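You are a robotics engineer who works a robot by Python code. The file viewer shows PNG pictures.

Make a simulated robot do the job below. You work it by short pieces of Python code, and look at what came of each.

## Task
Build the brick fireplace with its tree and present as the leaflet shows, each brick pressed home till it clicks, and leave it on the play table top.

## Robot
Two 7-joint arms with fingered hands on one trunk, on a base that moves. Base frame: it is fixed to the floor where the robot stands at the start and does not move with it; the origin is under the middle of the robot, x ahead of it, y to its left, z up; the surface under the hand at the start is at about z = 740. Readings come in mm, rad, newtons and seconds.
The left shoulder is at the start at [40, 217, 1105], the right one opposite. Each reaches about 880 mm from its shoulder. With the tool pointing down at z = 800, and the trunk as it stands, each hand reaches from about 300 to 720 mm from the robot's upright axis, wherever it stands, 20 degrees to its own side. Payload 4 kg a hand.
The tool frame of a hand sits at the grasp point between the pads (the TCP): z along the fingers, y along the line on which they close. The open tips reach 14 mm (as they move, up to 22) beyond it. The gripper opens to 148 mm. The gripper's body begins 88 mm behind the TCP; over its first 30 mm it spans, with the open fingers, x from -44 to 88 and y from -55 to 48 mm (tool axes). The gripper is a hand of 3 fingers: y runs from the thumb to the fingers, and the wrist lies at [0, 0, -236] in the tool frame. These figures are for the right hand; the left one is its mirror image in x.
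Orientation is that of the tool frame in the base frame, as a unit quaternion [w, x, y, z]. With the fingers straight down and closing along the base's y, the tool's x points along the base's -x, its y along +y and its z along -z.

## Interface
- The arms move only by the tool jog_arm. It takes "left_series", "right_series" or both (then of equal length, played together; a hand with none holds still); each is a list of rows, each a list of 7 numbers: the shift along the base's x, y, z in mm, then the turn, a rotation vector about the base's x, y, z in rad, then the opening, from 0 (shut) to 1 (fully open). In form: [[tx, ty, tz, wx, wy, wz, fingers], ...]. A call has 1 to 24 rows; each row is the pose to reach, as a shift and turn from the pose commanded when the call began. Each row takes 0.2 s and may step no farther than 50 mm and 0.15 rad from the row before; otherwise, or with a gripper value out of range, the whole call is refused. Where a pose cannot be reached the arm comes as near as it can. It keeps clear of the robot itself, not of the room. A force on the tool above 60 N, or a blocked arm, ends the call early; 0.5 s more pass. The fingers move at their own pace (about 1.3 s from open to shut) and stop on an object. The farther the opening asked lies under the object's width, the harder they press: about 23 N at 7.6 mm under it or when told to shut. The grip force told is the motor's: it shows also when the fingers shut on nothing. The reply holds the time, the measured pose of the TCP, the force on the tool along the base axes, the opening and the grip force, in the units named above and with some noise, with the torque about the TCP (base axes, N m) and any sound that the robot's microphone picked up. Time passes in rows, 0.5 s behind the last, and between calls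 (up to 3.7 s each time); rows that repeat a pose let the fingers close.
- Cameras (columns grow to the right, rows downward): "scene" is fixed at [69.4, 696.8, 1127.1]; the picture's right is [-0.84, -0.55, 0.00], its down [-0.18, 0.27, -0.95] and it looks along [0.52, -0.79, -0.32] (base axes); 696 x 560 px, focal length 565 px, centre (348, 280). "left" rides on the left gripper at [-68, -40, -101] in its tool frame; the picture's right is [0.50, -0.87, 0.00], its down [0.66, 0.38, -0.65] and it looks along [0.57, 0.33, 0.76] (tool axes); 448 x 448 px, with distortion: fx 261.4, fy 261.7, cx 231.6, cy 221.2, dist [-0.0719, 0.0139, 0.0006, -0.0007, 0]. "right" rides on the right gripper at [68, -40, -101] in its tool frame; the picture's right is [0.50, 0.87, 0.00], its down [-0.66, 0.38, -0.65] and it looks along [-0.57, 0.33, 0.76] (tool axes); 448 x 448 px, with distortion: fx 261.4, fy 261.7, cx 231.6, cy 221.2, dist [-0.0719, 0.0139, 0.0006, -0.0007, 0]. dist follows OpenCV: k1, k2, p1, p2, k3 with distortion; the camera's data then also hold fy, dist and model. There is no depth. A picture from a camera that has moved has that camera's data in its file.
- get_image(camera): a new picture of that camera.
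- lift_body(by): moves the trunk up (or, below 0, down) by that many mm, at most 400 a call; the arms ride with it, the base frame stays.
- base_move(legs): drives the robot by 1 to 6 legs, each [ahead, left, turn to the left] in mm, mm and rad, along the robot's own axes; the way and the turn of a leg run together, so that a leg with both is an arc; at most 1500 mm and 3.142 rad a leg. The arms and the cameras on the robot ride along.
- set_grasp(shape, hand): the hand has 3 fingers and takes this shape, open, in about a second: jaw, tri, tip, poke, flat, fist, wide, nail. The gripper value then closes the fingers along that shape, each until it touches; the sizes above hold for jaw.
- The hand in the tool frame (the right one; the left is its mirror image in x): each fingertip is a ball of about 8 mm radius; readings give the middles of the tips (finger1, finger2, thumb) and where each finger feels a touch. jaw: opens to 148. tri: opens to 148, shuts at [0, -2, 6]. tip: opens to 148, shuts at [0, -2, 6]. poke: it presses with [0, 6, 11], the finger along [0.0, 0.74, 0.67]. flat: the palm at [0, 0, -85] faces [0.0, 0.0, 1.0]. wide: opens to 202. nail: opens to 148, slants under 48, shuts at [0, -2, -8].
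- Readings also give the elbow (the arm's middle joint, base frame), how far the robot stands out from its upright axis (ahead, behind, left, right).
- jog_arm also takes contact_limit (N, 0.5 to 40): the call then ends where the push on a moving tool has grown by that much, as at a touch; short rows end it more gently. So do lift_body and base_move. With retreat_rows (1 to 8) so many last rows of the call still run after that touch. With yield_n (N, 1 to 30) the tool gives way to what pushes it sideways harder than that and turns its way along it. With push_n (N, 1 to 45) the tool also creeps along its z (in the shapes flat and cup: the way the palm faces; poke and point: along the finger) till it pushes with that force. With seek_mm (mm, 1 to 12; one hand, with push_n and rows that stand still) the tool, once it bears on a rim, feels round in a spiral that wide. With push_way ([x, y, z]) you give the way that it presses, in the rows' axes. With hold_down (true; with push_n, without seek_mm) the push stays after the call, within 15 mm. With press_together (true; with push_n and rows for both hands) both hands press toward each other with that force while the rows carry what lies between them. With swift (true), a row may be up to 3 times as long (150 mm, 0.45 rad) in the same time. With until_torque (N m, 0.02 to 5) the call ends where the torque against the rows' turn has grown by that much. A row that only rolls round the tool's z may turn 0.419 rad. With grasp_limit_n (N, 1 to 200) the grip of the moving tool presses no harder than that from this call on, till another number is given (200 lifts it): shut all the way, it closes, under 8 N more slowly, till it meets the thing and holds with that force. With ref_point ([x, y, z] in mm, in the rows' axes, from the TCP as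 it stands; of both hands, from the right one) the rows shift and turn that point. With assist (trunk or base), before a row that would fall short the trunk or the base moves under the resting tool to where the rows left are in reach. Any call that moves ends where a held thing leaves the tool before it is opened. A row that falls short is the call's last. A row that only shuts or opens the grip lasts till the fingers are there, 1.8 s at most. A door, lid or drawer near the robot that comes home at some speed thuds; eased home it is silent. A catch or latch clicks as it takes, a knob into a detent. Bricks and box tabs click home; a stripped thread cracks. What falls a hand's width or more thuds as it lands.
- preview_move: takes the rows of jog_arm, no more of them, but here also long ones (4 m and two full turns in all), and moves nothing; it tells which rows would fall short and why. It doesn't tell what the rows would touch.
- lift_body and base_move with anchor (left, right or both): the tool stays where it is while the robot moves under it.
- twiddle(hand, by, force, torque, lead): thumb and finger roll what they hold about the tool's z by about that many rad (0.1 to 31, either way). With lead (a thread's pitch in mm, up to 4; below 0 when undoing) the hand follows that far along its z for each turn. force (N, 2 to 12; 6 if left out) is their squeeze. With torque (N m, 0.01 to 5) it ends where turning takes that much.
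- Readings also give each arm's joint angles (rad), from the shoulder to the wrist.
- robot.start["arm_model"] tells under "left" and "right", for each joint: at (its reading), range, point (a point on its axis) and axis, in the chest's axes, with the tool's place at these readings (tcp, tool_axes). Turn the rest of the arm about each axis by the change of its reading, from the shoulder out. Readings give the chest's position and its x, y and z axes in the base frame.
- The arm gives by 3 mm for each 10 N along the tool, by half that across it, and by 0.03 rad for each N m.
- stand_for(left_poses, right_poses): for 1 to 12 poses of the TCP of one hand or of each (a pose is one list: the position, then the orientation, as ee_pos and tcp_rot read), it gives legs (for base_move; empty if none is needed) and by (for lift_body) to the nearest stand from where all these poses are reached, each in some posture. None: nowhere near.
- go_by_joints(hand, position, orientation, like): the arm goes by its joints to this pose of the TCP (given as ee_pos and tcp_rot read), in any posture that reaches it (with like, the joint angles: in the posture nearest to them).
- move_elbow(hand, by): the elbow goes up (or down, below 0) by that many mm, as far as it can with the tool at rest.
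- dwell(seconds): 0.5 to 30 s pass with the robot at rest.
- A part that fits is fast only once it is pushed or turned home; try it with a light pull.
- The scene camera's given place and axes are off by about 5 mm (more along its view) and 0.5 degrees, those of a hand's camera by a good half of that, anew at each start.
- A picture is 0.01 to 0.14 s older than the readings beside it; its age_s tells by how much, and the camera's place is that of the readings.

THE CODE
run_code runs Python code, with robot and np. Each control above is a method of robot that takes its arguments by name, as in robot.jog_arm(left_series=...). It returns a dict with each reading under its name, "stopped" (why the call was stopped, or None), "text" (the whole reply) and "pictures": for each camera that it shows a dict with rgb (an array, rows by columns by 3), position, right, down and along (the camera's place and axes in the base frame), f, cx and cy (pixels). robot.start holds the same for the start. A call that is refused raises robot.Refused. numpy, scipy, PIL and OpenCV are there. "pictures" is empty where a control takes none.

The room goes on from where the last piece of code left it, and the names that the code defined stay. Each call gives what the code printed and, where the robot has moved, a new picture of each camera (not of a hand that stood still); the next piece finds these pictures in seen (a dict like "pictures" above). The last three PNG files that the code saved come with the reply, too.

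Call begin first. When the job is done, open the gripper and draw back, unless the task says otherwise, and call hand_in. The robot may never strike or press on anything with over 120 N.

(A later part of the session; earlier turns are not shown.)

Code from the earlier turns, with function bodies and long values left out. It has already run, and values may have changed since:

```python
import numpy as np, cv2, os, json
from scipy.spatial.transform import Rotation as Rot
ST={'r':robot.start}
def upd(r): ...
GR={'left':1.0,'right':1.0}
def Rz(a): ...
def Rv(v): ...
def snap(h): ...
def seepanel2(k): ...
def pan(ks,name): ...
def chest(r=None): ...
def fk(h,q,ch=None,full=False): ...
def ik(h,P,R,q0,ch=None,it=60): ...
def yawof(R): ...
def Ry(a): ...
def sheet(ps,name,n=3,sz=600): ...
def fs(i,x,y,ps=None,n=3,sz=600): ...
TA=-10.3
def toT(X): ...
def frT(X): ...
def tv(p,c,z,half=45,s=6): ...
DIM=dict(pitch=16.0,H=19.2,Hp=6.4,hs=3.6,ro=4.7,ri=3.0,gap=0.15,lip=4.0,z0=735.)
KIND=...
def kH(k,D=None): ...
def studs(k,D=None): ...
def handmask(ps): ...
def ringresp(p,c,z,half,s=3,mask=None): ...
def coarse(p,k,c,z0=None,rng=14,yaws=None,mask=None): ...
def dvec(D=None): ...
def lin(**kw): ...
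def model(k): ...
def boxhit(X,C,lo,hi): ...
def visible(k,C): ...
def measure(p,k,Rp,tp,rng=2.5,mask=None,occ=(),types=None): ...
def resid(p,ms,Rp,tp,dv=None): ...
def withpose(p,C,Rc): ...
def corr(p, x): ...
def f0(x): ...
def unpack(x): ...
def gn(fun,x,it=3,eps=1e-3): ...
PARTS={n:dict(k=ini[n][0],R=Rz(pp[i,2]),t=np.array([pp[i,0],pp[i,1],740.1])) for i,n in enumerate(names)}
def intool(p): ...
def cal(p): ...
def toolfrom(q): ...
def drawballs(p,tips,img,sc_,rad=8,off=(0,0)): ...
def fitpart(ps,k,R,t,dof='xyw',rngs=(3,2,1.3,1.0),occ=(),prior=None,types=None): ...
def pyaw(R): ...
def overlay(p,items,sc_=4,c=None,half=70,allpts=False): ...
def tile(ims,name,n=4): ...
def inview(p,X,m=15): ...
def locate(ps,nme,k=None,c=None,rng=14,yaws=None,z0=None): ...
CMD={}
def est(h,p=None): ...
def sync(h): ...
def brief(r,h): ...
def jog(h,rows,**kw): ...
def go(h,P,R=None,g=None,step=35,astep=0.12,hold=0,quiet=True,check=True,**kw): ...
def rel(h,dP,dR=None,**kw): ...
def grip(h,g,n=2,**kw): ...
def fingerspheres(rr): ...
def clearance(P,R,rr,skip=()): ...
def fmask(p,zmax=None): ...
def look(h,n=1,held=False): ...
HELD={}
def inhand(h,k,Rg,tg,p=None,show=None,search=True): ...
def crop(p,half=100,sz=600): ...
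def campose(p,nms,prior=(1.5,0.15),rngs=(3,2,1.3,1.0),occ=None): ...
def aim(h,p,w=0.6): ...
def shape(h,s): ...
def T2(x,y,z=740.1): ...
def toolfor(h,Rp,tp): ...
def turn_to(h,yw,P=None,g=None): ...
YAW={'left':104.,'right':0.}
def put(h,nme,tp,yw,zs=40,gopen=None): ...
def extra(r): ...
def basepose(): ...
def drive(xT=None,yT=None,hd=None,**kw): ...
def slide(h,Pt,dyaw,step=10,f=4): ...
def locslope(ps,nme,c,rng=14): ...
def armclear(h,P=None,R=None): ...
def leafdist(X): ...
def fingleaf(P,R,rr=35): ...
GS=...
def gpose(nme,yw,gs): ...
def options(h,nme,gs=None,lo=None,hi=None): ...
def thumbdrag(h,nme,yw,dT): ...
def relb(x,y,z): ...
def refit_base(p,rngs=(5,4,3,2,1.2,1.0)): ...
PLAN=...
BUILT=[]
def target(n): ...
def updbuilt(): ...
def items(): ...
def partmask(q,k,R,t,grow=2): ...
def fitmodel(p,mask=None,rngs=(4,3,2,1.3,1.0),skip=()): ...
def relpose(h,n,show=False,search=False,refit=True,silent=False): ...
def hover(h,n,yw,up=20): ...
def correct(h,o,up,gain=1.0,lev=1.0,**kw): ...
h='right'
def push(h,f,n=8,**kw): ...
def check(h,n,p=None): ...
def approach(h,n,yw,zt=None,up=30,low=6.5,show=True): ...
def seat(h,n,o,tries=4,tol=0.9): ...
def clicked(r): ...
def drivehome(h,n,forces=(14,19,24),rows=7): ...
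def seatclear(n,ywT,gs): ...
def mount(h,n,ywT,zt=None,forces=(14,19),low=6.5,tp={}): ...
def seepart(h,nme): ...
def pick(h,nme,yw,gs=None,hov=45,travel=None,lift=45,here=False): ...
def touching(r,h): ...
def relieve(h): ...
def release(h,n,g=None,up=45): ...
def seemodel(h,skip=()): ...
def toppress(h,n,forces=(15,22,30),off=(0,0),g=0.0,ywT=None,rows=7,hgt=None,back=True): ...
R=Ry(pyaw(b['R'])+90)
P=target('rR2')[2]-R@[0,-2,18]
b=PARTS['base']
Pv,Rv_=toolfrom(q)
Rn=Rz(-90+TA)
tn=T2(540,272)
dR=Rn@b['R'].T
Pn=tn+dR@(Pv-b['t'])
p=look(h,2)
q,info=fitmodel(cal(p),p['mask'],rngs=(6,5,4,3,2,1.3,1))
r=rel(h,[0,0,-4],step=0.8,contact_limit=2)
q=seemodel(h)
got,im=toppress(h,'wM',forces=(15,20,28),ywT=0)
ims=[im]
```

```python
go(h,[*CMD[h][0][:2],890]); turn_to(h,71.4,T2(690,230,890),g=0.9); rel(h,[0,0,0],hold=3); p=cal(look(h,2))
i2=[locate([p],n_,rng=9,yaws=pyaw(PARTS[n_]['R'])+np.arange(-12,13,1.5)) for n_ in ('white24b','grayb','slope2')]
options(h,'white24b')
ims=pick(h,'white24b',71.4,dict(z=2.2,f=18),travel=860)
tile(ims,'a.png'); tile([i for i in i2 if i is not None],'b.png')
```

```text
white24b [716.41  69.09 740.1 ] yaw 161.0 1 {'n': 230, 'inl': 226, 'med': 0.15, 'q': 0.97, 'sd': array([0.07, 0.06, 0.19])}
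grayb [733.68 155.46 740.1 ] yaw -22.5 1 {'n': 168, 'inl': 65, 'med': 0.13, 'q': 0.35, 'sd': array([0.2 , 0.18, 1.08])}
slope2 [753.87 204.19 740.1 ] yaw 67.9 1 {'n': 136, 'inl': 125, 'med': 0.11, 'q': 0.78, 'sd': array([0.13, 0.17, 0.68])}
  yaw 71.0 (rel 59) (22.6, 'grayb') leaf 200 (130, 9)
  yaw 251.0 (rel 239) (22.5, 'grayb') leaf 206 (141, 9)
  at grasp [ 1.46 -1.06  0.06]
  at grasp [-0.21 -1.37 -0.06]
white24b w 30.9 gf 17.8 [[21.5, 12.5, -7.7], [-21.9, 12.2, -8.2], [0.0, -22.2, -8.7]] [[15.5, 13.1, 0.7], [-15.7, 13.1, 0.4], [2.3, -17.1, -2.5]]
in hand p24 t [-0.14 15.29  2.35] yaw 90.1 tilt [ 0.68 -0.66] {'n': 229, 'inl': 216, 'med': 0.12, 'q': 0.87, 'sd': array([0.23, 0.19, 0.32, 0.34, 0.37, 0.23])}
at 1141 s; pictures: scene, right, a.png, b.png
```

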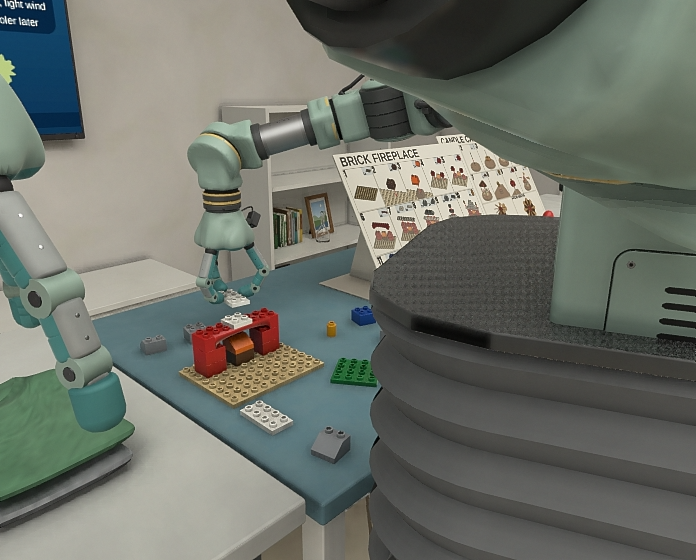

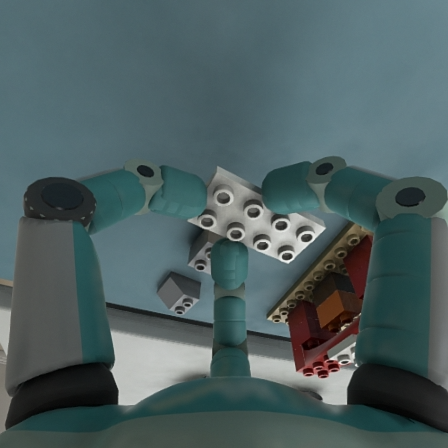

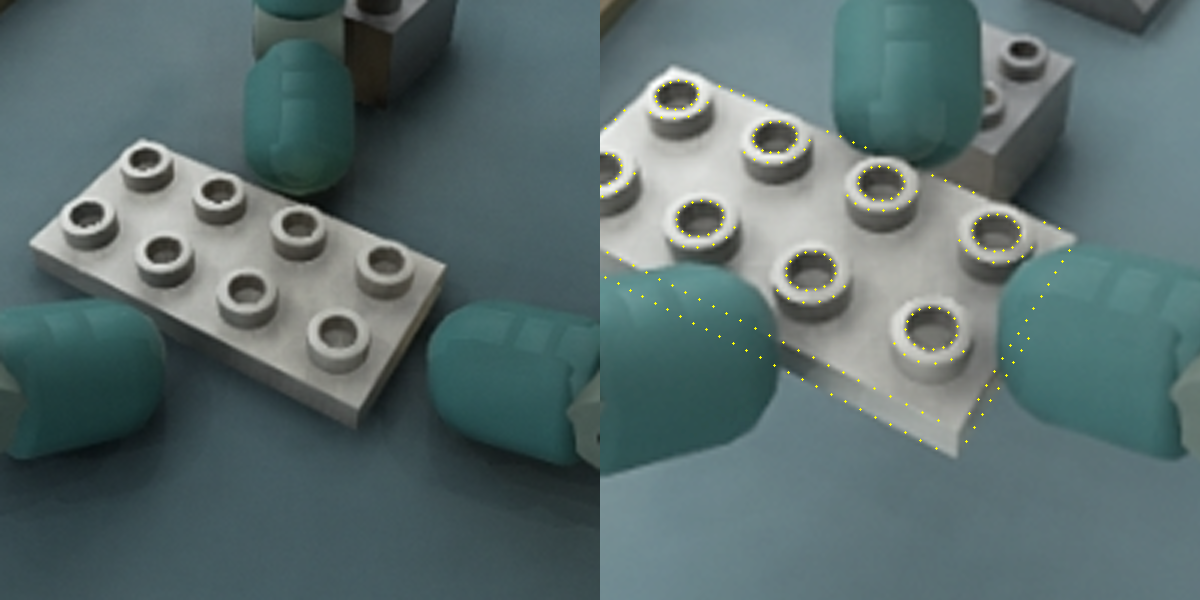

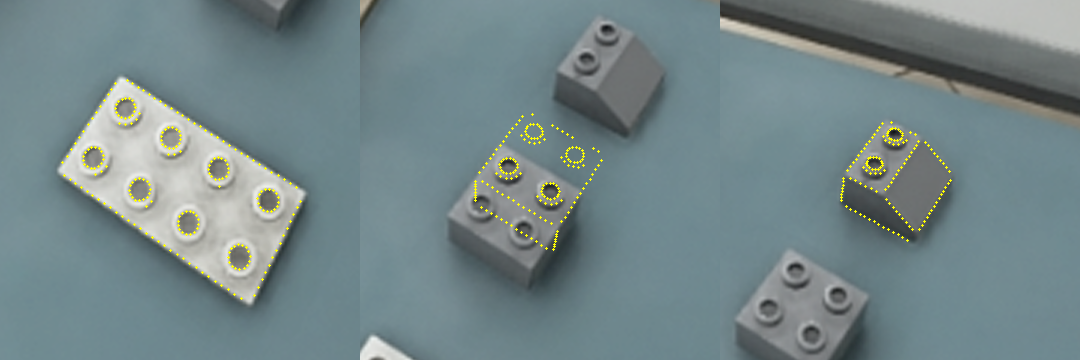

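```python
o_=PARTS['grayb']; locate([p],'grayb',c=(o_['t']+o_['R']@[0,-16,0])[:2],rng=3,yaws=[pyaw(o_['R'])])
def correct(h,o,up,gain=1.0,lev=1.0,bias=(0,0),**kw):
    w=Rot.from_matrix(o['Rt']@o['Rp'].T).as_rotvec(); w[:2]*=lev; dR=Rv(w)
    d_=o['tt']+PARTS['base']['R']@[bias[0],bias[1],up]-o['tp']; d_[:2]*=gain; dP=d_+(dR-np.eye(3))@(o['P']-o['tp'])
    return rel(h,dP,dR,hold=3,**kw)
def approach(h,n,yw,zt=None,up=30,low=6.5,bias=(0,0),mid=12):
    P,R=hover(h,n,yw,up); P=P+PARTS['base']['R']@[bias[0],bias[1],0]; zt=zt or max(P[2]+25,850)
    if CMD[h][0][2]<zt-2: go(h,[*CMD[h][0][:2],zt],step=20)
    turn_to(h,yw,[P[0],P[1],zt]); go(h,P,R,step=15,hold=3,contact_limit=4)
    o=relpose(h,n); assert o['ok']
    correct(h,o,mid,step=6,bias=bias,contact_limit=3); o=relpose(h,n); assert o['ok']
    correct(h,o,low,gain=0.6,step=2,bias=bias,contact_limit=3); o=relpose(h,n,True); assert o['ok']
    return o
n='wR'
o=approach(h,n,pyaw(PARTS['base']['R'])+90,zt=870,bias=(1.8,0),low=5.8,mid=14); ims=[o['im']]
tile(ims,'a.png')
```

```text
grayb [727.52 140.53 740.1 ] yaw -22.4 1 {'n': 171, 'inl': 165, 'med': 0.09, 'q': 0.89, 'sd': array([0.1 , 0.1 , 0.46])}
  wR off [ 2.52 -0.21 29.06] yaw 0.0 tilt [ 0.14 -0.01] | hand [-0.09 15.3   2.28] q 0.87 | model q 0.93 854 moved [-0.4   2.36  0.17]
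  wR off [ 2.56 -0.26 15.33] yaw 0.0 tilt [ 0.12 -0.02] | hand [-0.09 15.31  2.28] q 0.87 | model q 0.94 773 moved [ 0.11 -1.18 -0.02]
  wR off [0.38 0.67 4.71] yaw 0.2 tilt [0.11 0.95] | hand [-0.2  15.4   2.41] q 0.87 | model q 0.94 742 moved [ 0.46  0.24 -0.06]
at 1151 s; pictures: scene, right, a.png
```

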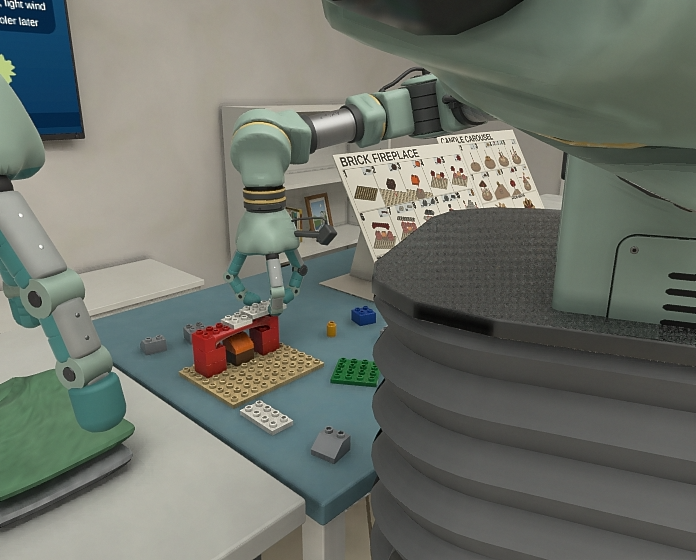

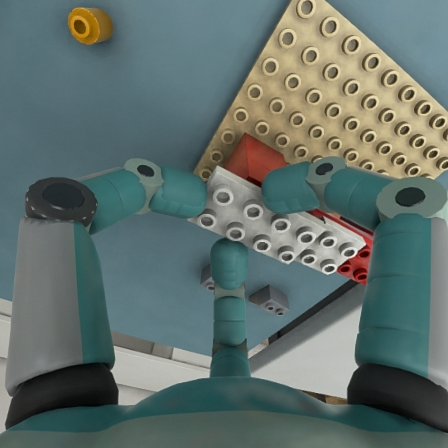

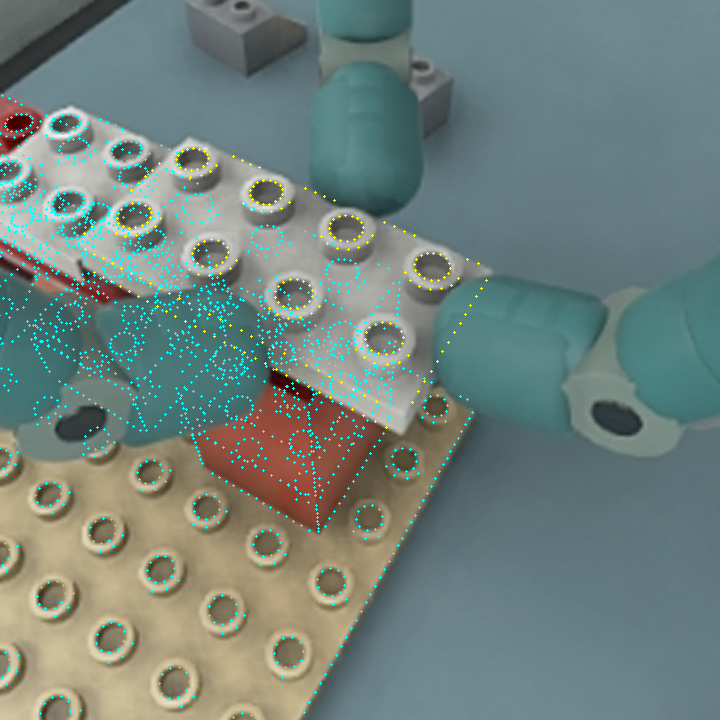

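```python
import inspect
names=['go','rel','grip','jog','turn_to','shape','sync','aim','drive','look','cal','toolfrom','locate','seepart','options','clearance','seatclear','armclear','pick','put','inhand','target','hover','relpose','correct','approach','seat','push','drivehome','mount','release','toppress','seemodel','fitmodel','check']
names=['go','rel','grip','jog','turn_to','shape','sync','aim','drive','look','cal','toolfrom','locate','seepart','options','clearance','seatclear','armclear']
names=['pick','put','inhand','relieve','touching','brief','clicked','items','updbuilt','toolfor','tile','crop','overlay','kH']
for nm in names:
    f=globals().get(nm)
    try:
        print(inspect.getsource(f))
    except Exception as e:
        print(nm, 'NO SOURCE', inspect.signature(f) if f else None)
print(GS); print(KIND); print(DIM); print(PLAN); print(BUILT)
for k,v in PARTS.items(): print(k, v.get('k',v.get('kind')), np.round(toT(v['t']),1), round(pyaw(v['R']),1), list(v.keys()))
print(CMD, GR, YAW)
```

```text
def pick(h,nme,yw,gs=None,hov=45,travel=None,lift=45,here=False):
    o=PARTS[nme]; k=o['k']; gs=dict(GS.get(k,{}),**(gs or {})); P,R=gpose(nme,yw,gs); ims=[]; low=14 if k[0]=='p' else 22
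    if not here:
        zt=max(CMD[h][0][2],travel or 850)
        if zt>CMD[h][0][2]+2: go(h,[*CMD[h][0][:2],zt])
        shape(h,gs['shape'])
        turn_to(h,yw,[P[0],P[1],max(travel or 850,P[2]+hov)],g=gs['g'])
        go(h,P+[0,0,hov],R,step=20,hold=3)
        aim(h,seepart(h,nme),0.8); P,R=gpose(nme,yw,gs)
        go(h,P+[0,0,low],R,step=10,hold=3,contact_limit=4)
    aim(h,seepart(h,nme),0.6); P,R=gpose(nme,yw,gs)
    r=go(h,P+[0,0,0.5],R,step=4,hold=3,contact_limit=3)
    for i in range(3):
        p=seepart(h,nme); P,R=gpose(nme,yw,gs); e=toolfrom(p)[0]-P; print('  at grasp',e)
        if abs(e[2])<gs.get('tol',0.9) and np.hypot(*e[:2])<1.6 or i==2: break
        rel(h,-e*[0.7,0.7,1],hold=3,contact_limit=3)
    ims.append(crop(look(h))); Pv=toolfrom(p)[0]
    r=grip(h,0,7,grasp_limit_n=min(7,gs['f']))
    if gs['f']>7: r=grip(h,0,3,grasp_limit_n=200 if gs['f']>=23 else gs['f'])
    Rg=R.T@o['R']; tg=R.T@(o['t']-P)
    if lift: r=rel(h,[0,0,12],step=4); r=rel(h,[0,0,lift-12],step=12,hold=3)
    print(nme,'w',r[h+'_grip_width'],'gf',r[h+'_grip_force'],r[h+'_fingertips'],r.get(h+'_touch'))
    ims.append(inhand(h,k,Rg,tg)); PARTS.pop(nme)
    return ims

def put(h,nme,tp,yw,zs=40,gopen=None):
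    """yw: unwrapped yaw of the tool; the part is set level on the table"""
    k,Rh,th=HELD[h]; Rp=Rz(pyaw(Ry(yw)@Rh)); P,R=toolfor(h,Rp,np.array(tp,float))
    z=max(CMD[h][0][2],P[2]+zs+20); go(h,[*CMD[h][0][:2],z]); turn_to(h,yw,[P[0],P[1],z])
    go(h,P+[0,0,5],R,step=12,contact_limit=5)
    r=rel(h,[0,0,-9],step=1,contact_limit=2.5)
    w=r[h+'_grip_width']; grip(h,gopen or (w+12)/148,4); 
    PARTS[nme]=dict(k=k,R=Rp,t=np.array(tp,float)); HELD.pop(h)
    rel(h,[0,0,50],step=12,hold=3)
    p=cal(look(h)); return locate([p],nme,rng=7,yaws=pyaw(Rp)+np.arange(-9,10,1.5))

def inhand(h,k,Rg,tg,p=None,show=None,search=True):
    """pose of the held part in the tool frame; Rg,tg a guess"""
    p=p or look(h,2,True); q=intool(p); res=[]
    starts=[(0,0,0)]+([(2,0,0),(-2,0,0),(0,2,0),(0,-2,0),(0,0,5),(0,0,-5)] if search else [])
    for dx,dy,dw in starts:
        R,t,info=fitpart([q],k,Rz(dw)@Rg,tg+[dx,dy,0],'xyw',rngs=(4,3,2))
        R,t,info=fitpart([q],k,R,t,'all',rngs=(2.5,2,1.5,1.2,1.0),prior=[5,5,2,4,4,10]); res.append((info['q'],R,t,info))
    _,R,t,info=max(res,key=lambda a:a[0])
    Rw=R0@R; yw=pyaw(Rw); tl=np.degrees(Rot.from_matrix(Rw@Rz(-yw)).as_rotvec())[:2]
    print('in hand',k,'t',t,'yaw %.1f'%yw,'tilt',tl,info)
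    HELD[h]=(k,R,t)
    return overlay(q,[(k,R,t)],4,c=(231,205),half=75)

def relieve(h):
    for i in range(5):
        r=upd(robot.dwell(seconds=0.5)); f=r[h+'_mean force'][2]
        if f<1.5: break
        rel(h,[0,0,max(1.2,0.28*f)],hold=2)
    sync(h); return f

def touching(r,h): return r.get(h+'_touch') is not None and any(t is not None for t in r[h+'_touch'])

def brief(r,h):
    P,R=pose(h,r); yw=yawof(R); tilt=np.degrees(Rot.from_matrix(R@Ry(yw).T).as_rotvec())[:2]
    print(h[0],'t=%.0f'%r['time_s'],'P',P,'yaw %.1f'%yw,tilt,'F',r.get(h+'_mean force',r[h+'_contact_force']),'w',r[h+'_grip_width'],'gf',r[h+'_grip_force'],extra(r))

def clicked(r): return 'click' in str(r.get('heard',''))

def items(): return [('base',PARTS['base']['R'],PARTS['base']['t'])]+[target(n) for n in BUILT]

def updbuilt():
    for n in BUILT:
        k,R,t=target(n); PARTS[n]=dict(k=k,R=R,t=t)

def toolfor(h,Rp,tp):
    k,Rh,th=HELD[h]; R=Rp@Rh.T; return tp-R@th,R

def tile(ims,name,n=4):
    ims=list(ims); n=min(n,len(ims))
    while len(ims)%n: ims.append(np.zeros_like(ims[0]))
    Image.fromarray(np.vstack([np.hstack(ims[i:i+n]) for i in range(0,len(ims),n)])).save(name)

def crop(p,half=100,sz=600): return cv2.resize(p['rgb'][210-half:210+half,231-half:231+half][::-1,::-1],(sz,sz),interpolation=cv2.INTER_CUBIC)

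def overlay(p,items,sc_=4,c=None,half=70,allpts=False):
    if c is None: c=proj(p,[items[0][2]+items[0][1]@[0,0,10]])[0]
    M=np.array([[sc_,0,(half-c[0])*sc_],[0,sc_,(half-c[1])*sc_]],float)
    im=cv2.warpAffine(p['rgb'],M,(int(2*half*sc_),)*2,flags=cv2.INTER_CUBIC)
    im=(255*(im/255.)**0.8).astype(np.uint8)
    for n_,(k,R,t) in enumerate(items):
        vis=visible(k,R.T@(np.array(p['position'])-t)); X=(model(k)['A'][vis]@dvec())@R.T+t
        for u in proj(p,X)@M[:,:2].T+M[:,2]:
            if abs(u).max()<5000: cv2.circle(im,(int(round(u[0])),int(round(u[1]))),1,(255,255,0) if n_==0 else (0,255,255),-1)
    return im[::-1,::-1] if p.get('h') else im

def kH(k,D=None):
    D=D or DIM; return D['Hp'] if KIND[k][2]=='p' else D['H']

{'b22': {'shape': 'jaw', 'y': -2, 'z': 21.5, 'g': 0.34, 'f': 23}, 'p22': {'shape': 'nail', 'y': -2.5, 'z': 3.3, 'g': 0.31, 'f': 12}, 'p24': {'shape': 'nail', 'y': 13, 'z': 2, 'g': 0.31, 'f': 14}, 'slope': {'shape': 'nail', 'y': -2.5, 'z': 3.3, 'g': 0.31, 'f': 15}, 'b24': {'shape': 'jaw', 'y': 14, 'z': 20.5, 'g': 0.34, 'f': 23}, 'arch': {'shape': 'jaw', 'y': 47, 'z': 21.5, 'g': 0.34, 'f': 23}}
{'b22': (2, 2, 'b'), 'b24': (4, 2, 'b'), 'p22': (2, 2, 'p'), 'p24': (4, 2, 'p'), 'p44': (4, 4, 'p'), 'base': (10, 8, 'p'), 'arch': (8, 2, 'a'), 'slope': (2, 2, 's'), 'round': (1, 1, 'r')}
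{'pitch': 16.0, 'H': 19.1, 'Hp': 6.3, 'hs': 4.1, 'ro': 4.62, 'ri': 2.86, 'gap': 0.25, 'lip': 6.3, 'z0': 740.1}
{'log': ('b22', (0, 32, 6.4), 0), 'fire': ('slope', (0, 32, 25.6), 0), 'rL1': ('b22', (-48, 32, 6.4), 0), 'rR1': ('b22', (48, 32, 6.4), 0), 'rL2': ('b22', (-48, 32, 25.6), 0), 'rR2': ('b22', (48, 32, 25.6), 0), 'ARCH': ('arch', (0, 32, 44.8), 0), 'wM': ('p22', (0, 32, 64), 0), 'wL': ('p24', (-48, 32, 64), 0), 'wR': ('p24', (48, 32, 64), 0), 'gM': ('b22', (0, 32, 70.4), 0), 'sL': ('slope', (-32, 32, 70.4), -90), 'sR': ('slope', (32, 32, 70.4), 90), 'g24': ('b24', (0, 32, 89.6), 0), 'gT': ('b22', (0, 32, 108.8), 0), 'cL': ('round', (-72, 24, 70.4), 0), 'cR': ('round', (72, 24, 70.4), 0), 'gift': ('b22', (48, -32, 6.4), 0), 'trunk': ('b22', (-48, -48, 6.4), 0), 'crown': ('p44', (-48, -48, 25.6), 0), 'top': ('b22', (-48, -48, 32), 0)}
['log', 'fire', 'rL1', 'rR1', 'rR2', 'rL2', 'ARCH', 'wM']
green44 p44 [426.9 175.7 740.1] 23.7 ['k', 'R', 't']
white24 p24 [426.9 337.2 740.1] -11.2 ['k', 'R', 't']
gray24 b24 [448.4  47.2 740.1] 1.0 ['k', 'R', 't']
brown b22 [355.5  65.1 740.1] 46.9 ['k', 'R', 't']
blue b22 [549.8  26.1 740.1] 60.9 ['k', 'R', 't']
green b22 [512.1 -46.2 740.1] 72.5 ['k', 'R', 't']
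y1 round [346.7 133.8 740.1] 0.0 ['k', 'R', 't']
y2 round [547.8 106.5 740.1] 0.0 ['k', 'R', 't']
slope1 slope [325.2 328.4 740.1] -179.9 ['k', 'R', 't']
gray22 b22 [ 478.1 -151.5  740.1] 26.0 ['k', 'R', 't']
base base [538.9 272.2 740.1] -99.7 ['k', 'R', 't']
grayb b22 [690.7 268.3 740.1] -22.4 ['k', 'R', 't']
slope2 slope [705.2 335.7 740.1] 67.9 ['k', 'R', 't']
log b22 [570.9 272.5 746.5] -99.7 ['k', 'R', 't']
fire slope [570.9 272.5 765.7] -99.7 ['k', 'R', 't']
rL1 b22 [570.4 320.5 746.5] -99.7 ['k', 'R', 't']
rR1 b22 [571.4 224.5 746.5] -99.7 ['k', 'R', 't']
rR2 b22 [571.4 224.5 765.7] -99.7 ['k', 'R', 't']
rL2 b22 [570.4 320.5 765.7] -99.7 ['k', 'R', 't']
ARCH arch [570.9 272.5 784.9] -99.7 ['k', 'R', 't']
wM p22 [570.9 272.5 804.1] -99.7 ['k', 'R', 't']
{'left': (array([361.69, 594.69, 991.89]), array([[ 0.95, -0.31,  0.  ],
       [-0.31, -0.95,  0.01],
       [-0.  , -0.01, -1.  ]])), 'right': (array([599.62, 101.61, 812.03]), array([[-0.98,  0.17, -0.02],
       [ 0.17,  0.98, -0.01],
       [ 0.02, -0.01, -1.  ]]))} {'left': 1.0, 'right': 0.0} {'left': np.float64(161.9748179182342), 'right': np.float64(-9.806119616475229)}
at 1151 s; pictures: none, as the robot has not moved
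```

```python
h='right'; n='wR'
o=relpose(h,n,True)
im0=o['im']
r=correct(h,o,-1,gain=0.6,step=0.6,contact_limit=3)
o=relpose(h,n,True)
tile([im0,o['im']],'a.png',2)
```

```text
wR off [0.38 0.67 4.71] yaw 0.2 tilt [0.08 0.95] | hand [-0.2  15.4   2.41] q 0.87 | model q 0.94 742 moved [-0.    0.02  0.  ]
r t=1153 P [600.6 102.9 811.2] yaw -9.8 [-1.17  1.14] F [-0.7, 0.6, -0.6] w 30.7 gf 17.6 ["stopped in row 7 (right hand): the force on the tool changed by as much as was asked; the commanded pose now lies on the row's line, as far along as the tool got"]
  wR off [0.9  0.08 3.89] yaw 0.1 tilt [-0.51  0.84] | hand [-0.17 15.38  2.31] q 0.88 | model q 0.94 734 moved [ 1.38 -0.22  0.03]
at 1153 s; pictures: scene, a.png
```

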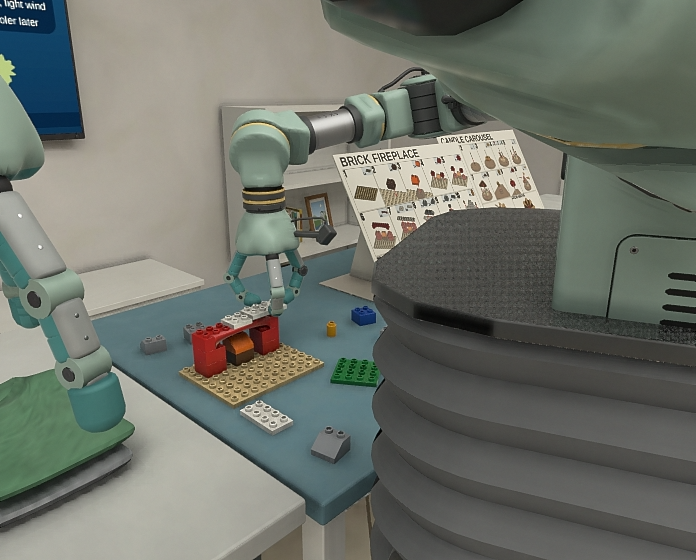

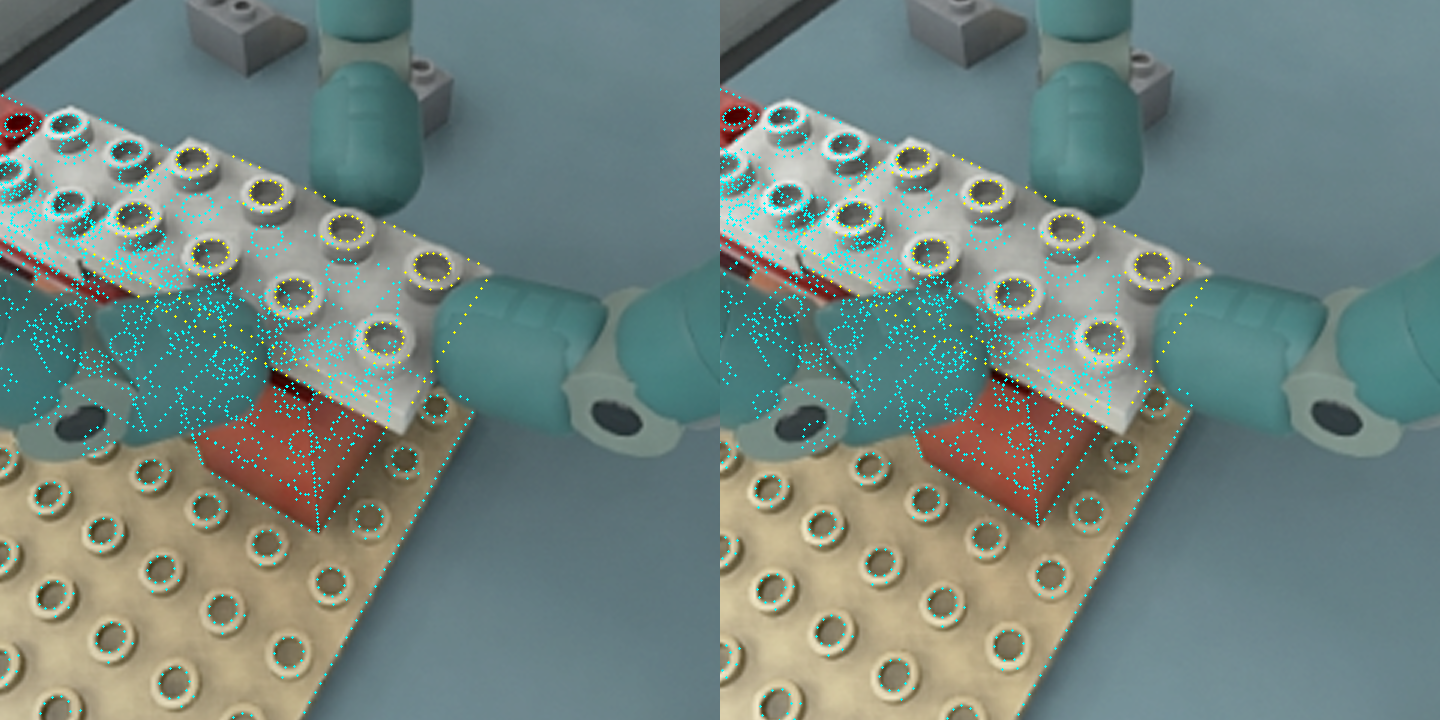

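```python
r=correct(h,o,5.5,gain=0.6,step=2); o=relpose(h,n)
r=correct(h,o,-1,gain=0.6,step=0.6,contact_limit=3)
o=relpose(h,n,True)
tile([o['im']],'a.png',1)
```

```text
wR off [0.04 0.08 5.93] yaw -0.3 tilt [ 0.02 -0.38] | hand [-0.21 15.37  2.32] q 0.87 | model q 0.94 729 moved [-0.99 -0.65  0.06]
r t=1156 P [599.9 101.6 809.3] yaw -10.1 [-2.21  1.  ] F [1.1, 0.0, -0.9] w 30.7 gf 18.2 ["stopped in row 9 (right hand): the force on the tool changed by as much as was asked; the commanded pose now lies on the row's line, as far along as the tool got"]
  wR off [-0.28  0.22  3.06] yaw 0.1 tilt [-0.21  0.59] | hand [-0.25 15.42  2.19] q 0.87 | model q 0.94 711 moved [-0.07 -0.54 -0.34]
at 1156 s; pictures: scene, a.png
```

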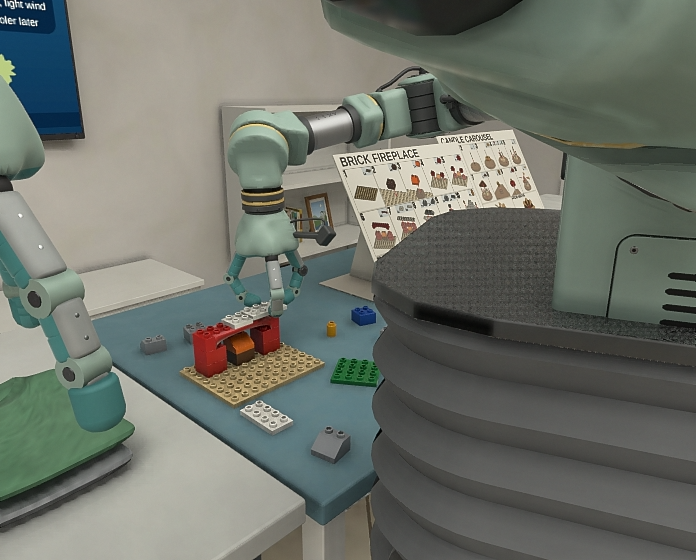

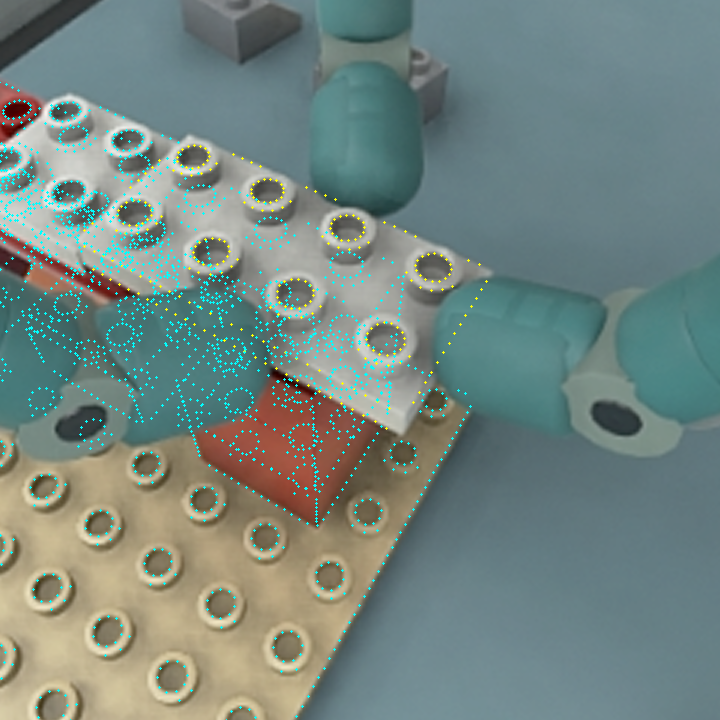

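```python
r=push(h,8,6); o=relpose(h,n,True); ims=[o['im']]
if not clicked(r) and abs(o['tilt']).max()<2.5:
    r=push(h,13,6); o=relpose(h,n,True); ims.append(o['im'])
tile(ims,'a.png',2)
```

```text
r t=1157 P [600.7 103.9 809.6] yaw -9.8 [-1.89  0.74] F [-0.49, -2.03, 6.55] w 31.0 gf 18.0 []
    [[15.7, 12.4, -1.0], [-16.1, 12.8, -1.4], [4.4, -17.3, -1.4]] [0.07, -0.05, -0.01]
  wR off [-0.23  0.11  2.61] yaw 0.1 tilt [-0.4   2.07] | hand [-0.21 14.83  1.52] q 0.87 | model q 0.95 709 moved [0.18 0.22 0.09]
r t=1159 P [599.  104.3 807.6] yaw -9.9 [-1.68  0.49] F [-0.85, -2.06, 10.43] w 32.2 gf 17.4 []
    [[14.8, 11.6, -2.3], [-16.1, 11.5, -2.0], [4.0, -17.4, -0.8]] [0.17, -0.06, 0.01]
  wR off [-0.35  0.22  1.24] yaw 0.1 tilt [-0.83  4.56] | hand [-0.06 14.65  0.37] q 0.85 | model q 0.94 705 moved [-1.42  0.05  0.  ]
at 1159 s; pictures: scene, right, a.png
```

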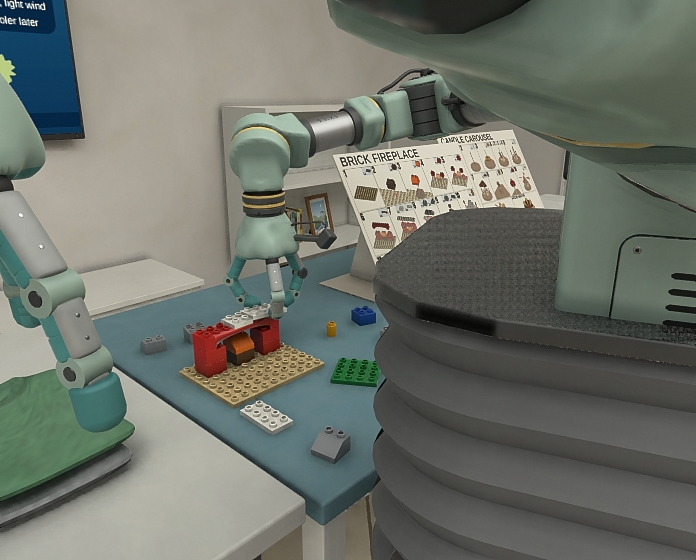

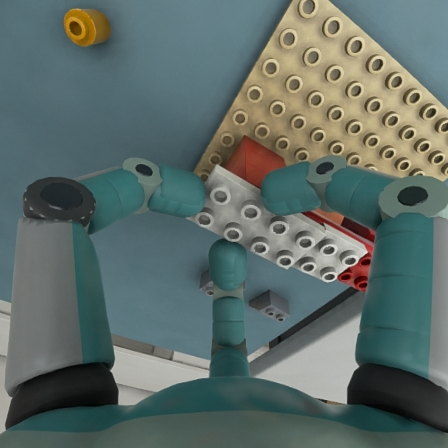

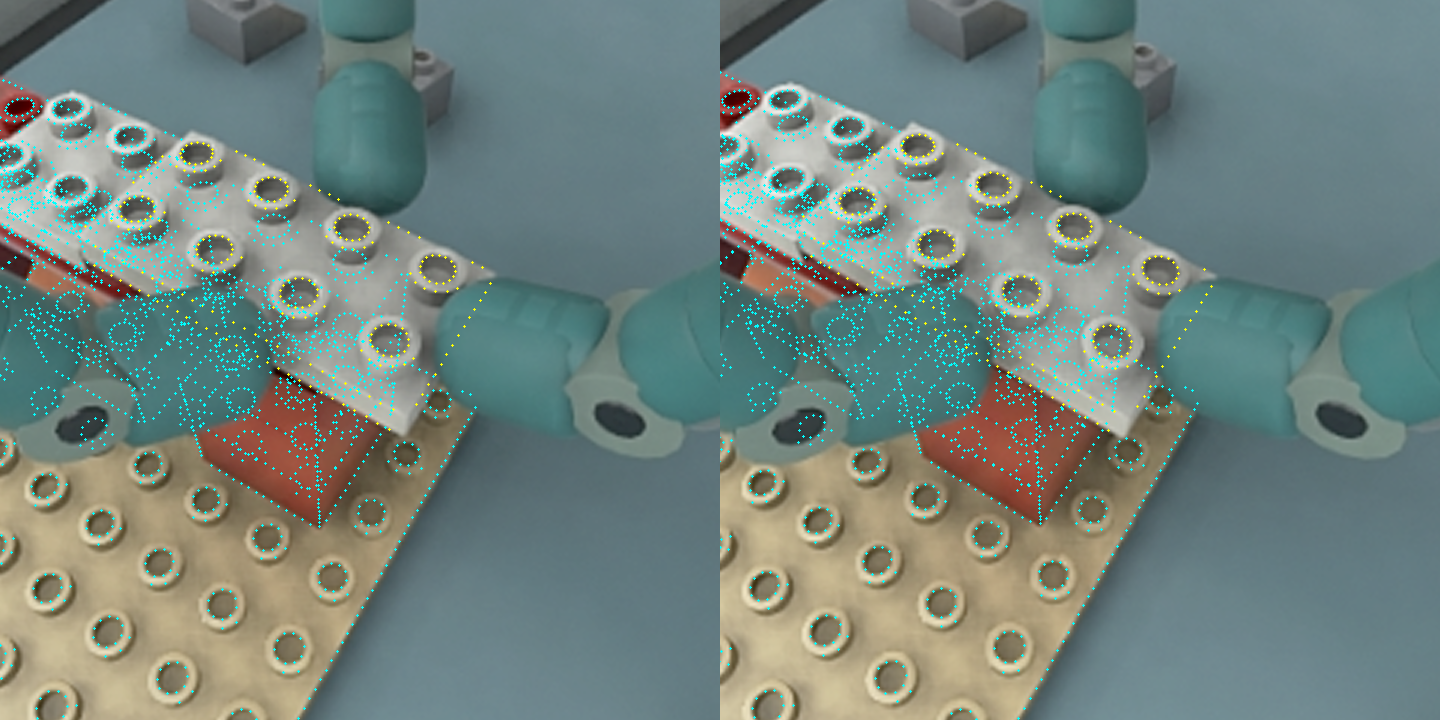

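```python
release(h,n,0.33)
im=check(h,n); tile([im],'a.png')
```

```text
check wR [ 0.14 -0.32  1.98] yaw -0.3 tilt [-0.67  3.94] q 0.85 [0.3  0.14 0.54 0.58 0.6  0.28] model q 0.81 moved [ 0.8  -0.65 -0.44]
at 1170 s; pictures: scene, right, a.png
```

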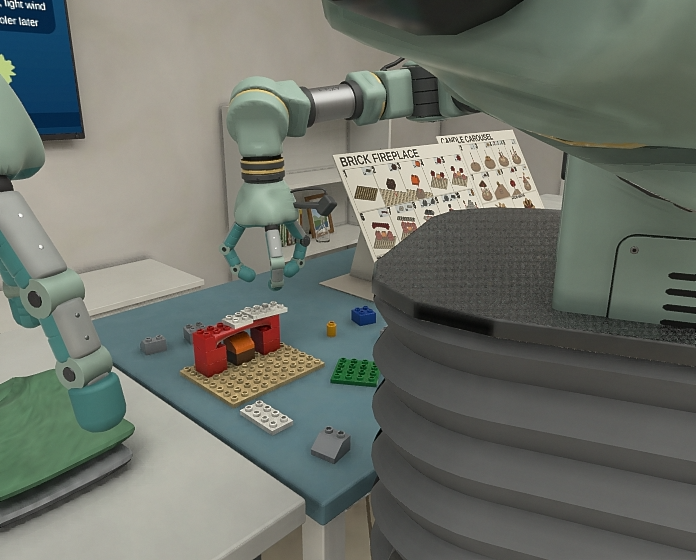

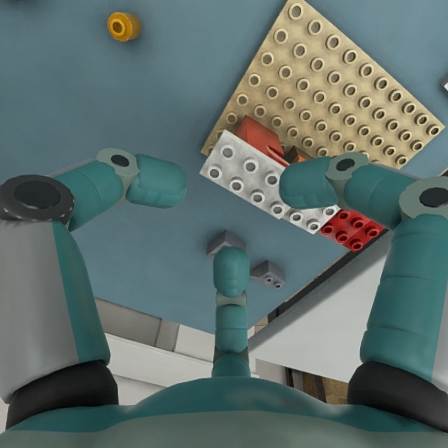

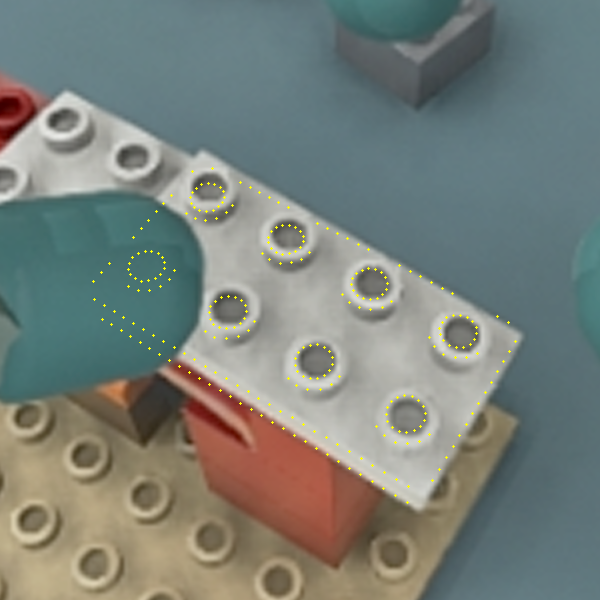

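```python
done,im=toppress(h,n,off=(-10,0),forces=(15,22,30)); grip(h,0.4,3)
im2=check(h,n); tile([im,im2],'a.png',2)
```

```text
r t=1182 P [602.4 126.  832.4] yaw -10.1 [-0.13 -0.22] F [-0.6, 0.2, 0.0] w 0.0 gf 8.1 ["stopped in row 9 (right hand): the force on the tool changed by as much as was asked; the commanded pose now lies on the row's line, as far along as the tool got"]
r t=1184 P [603.9 129.1 829.5] yaw -10.1 [ 0.08 -0.35] F [-1.33, 0.42, 12.08] w 0.0 gf 8.4 []
    None [-0.01, 0.04, 0.02]
r t=1185 P [603.9 128.2 829.3] yaw -10.1 [ 0.19 -0.48] F [-2.45, 0.13, 20.17] w 0.0 gf 8.0 ['heard: click']
    [[3.9, -0.7, 11.6], None, None] [-0.02, 0.03, 0.02]
CLICKED wR
  check wR [-0.02  0.07 -0.14] yaw 0.0 tilt [0.13 0.19] q 0.83 [0.23 0.07 0.43 0.66 0.55 0.3 ] model q 0.81 moved [ 2.54  0.56 -0.13]
at 1190 s; pictures: scene, right, a.png
```

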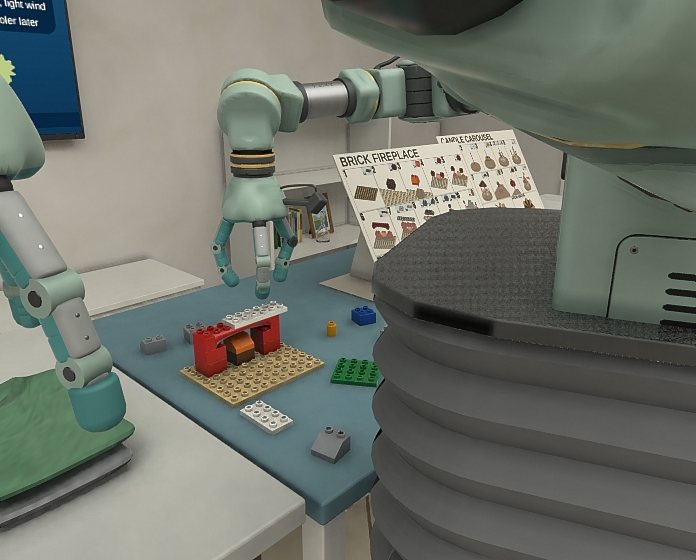

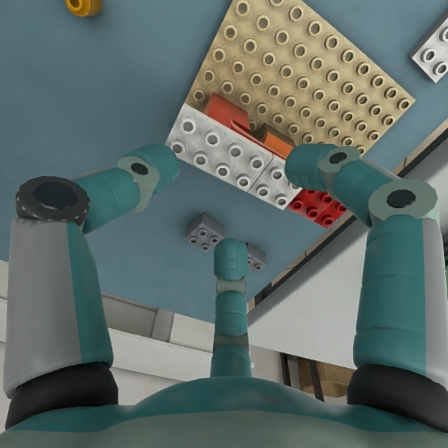

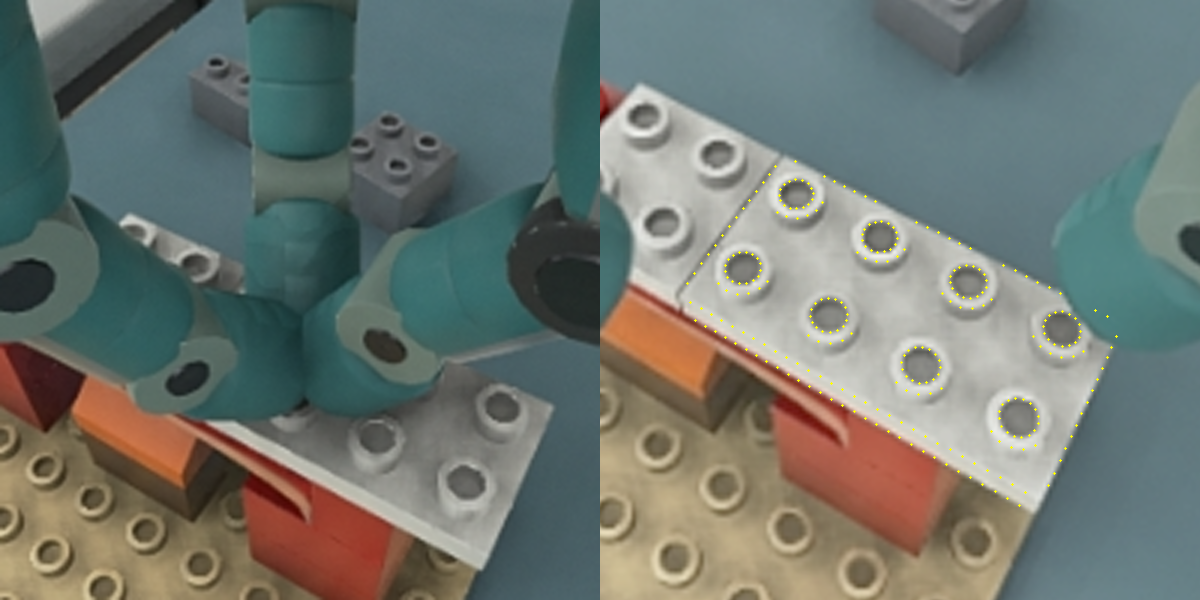

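```python
options(h,'white24',hi=285)
print(basepose(), YAW)
```

```text
  yaw 78.8 (rel 67) (-2.1, 'base') leaf 363 (207, 16)
  yaw 258.8 (rel 247) (19.3, 'slope1') leaf 351 (71, 8)
(np.float64(6.229781881475293), np.float64(265.4922970967505), np.float64(22.217522138721122)) {'left': np.float64(161.9748179182342), 'right': np.float64(-9.806119616475229)}
at 1190 s; pictures: none, as the robot has not moved
```

```python
ims=pick(h,'white24',258.8,dict(f=18),travel=890)
tile([cv2.resize(i,(600,600)) for i in ims],'a.png',2)
```

```text
at grasp [-0.67  2.54  0.77]
  at grasp [ 0.15 -0.18  0.11]
white24 w 31.1 gf 18.0 [[22.3, 11.4, -8.0], [-22.5, 10.3, -8.3], [0.0, -21.4, -9.2]] [[15.0, 11.4, -1.8], [-16.0, 13.0, -0.6], [-2.1, -14.9, -3.3]]
in hand p24 t [-0.2  16.37  2.13] yaw 89.6 tilt [-0.88 -0.02] {'n': 232, 'inl': 217, 'med': 0.13, 'q': 0.85, 'sd': array([0.23, 0.19, 0.31, 0.33, 0.36, 0.23])}
at 1213 s; pictures: scene, right, a.png
```

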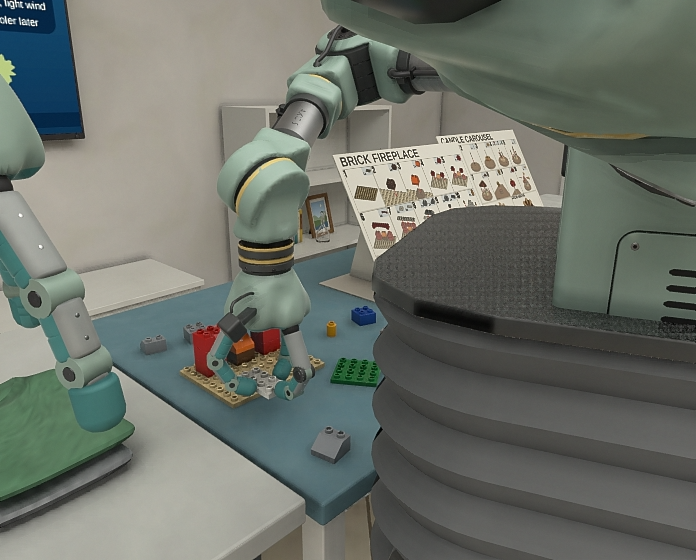

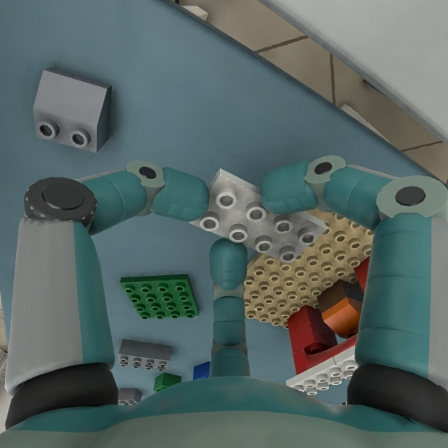

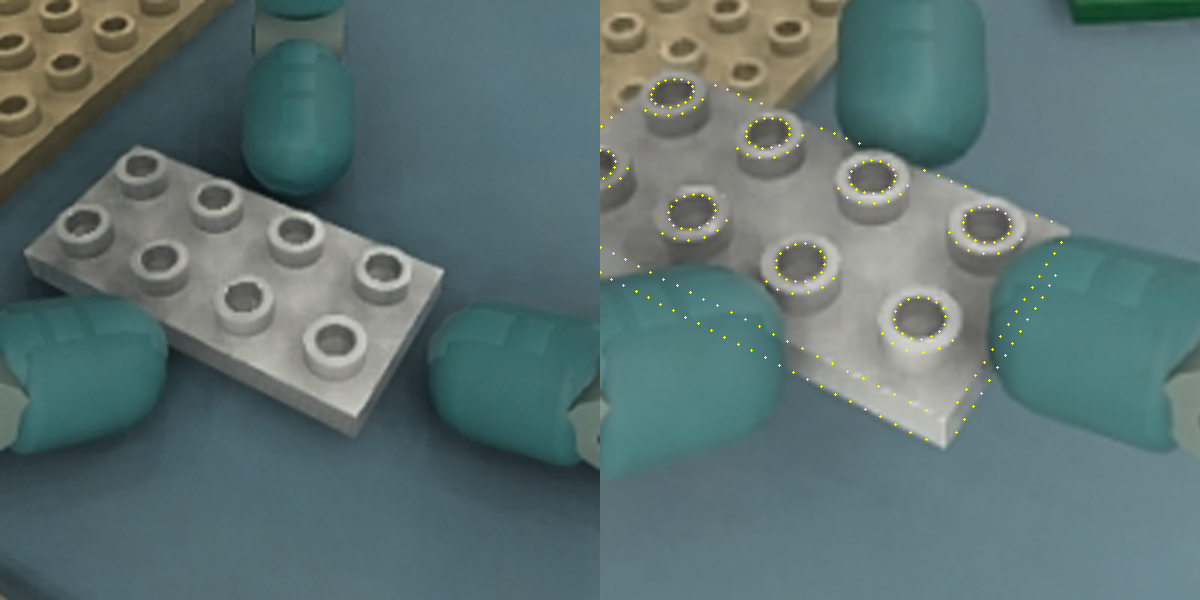

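```python
n='wL'
o=approach(h,n,pyaw(PARTS['base']['R'])+90+180,zt=870,low=5.2,bias=(-1.5,0))
tile([o['im']],'a.png')
```

```text
wL off [-0.13  2.6  30.24] yaw -0.4 tilt [ 0.1  -1.09] | hand [-0.17 16.53  1.99] q 0.83 | model q 0.77 407 moved [-1.05  0.13  0.2 ]
  wL off [-3.66 -0.61 10.67] yaw 0.3 tilt [-0.01 -0.1 ] | hand [-0.11 16.56  2.01] q 0.86 | model q 0.83 488 moved [-1.77  0.44 -0.07]
  wL off [-2.55 -1.39  5.19] yaw -0.3 tilt [-0.15 -0.05] | hand [-0.09 16.55  1.97] q 0.84 | model q 0.84 490 moved [ 1.81 -1.65  0.03]
at 1223 s; pictures: scene, right, a.png
```

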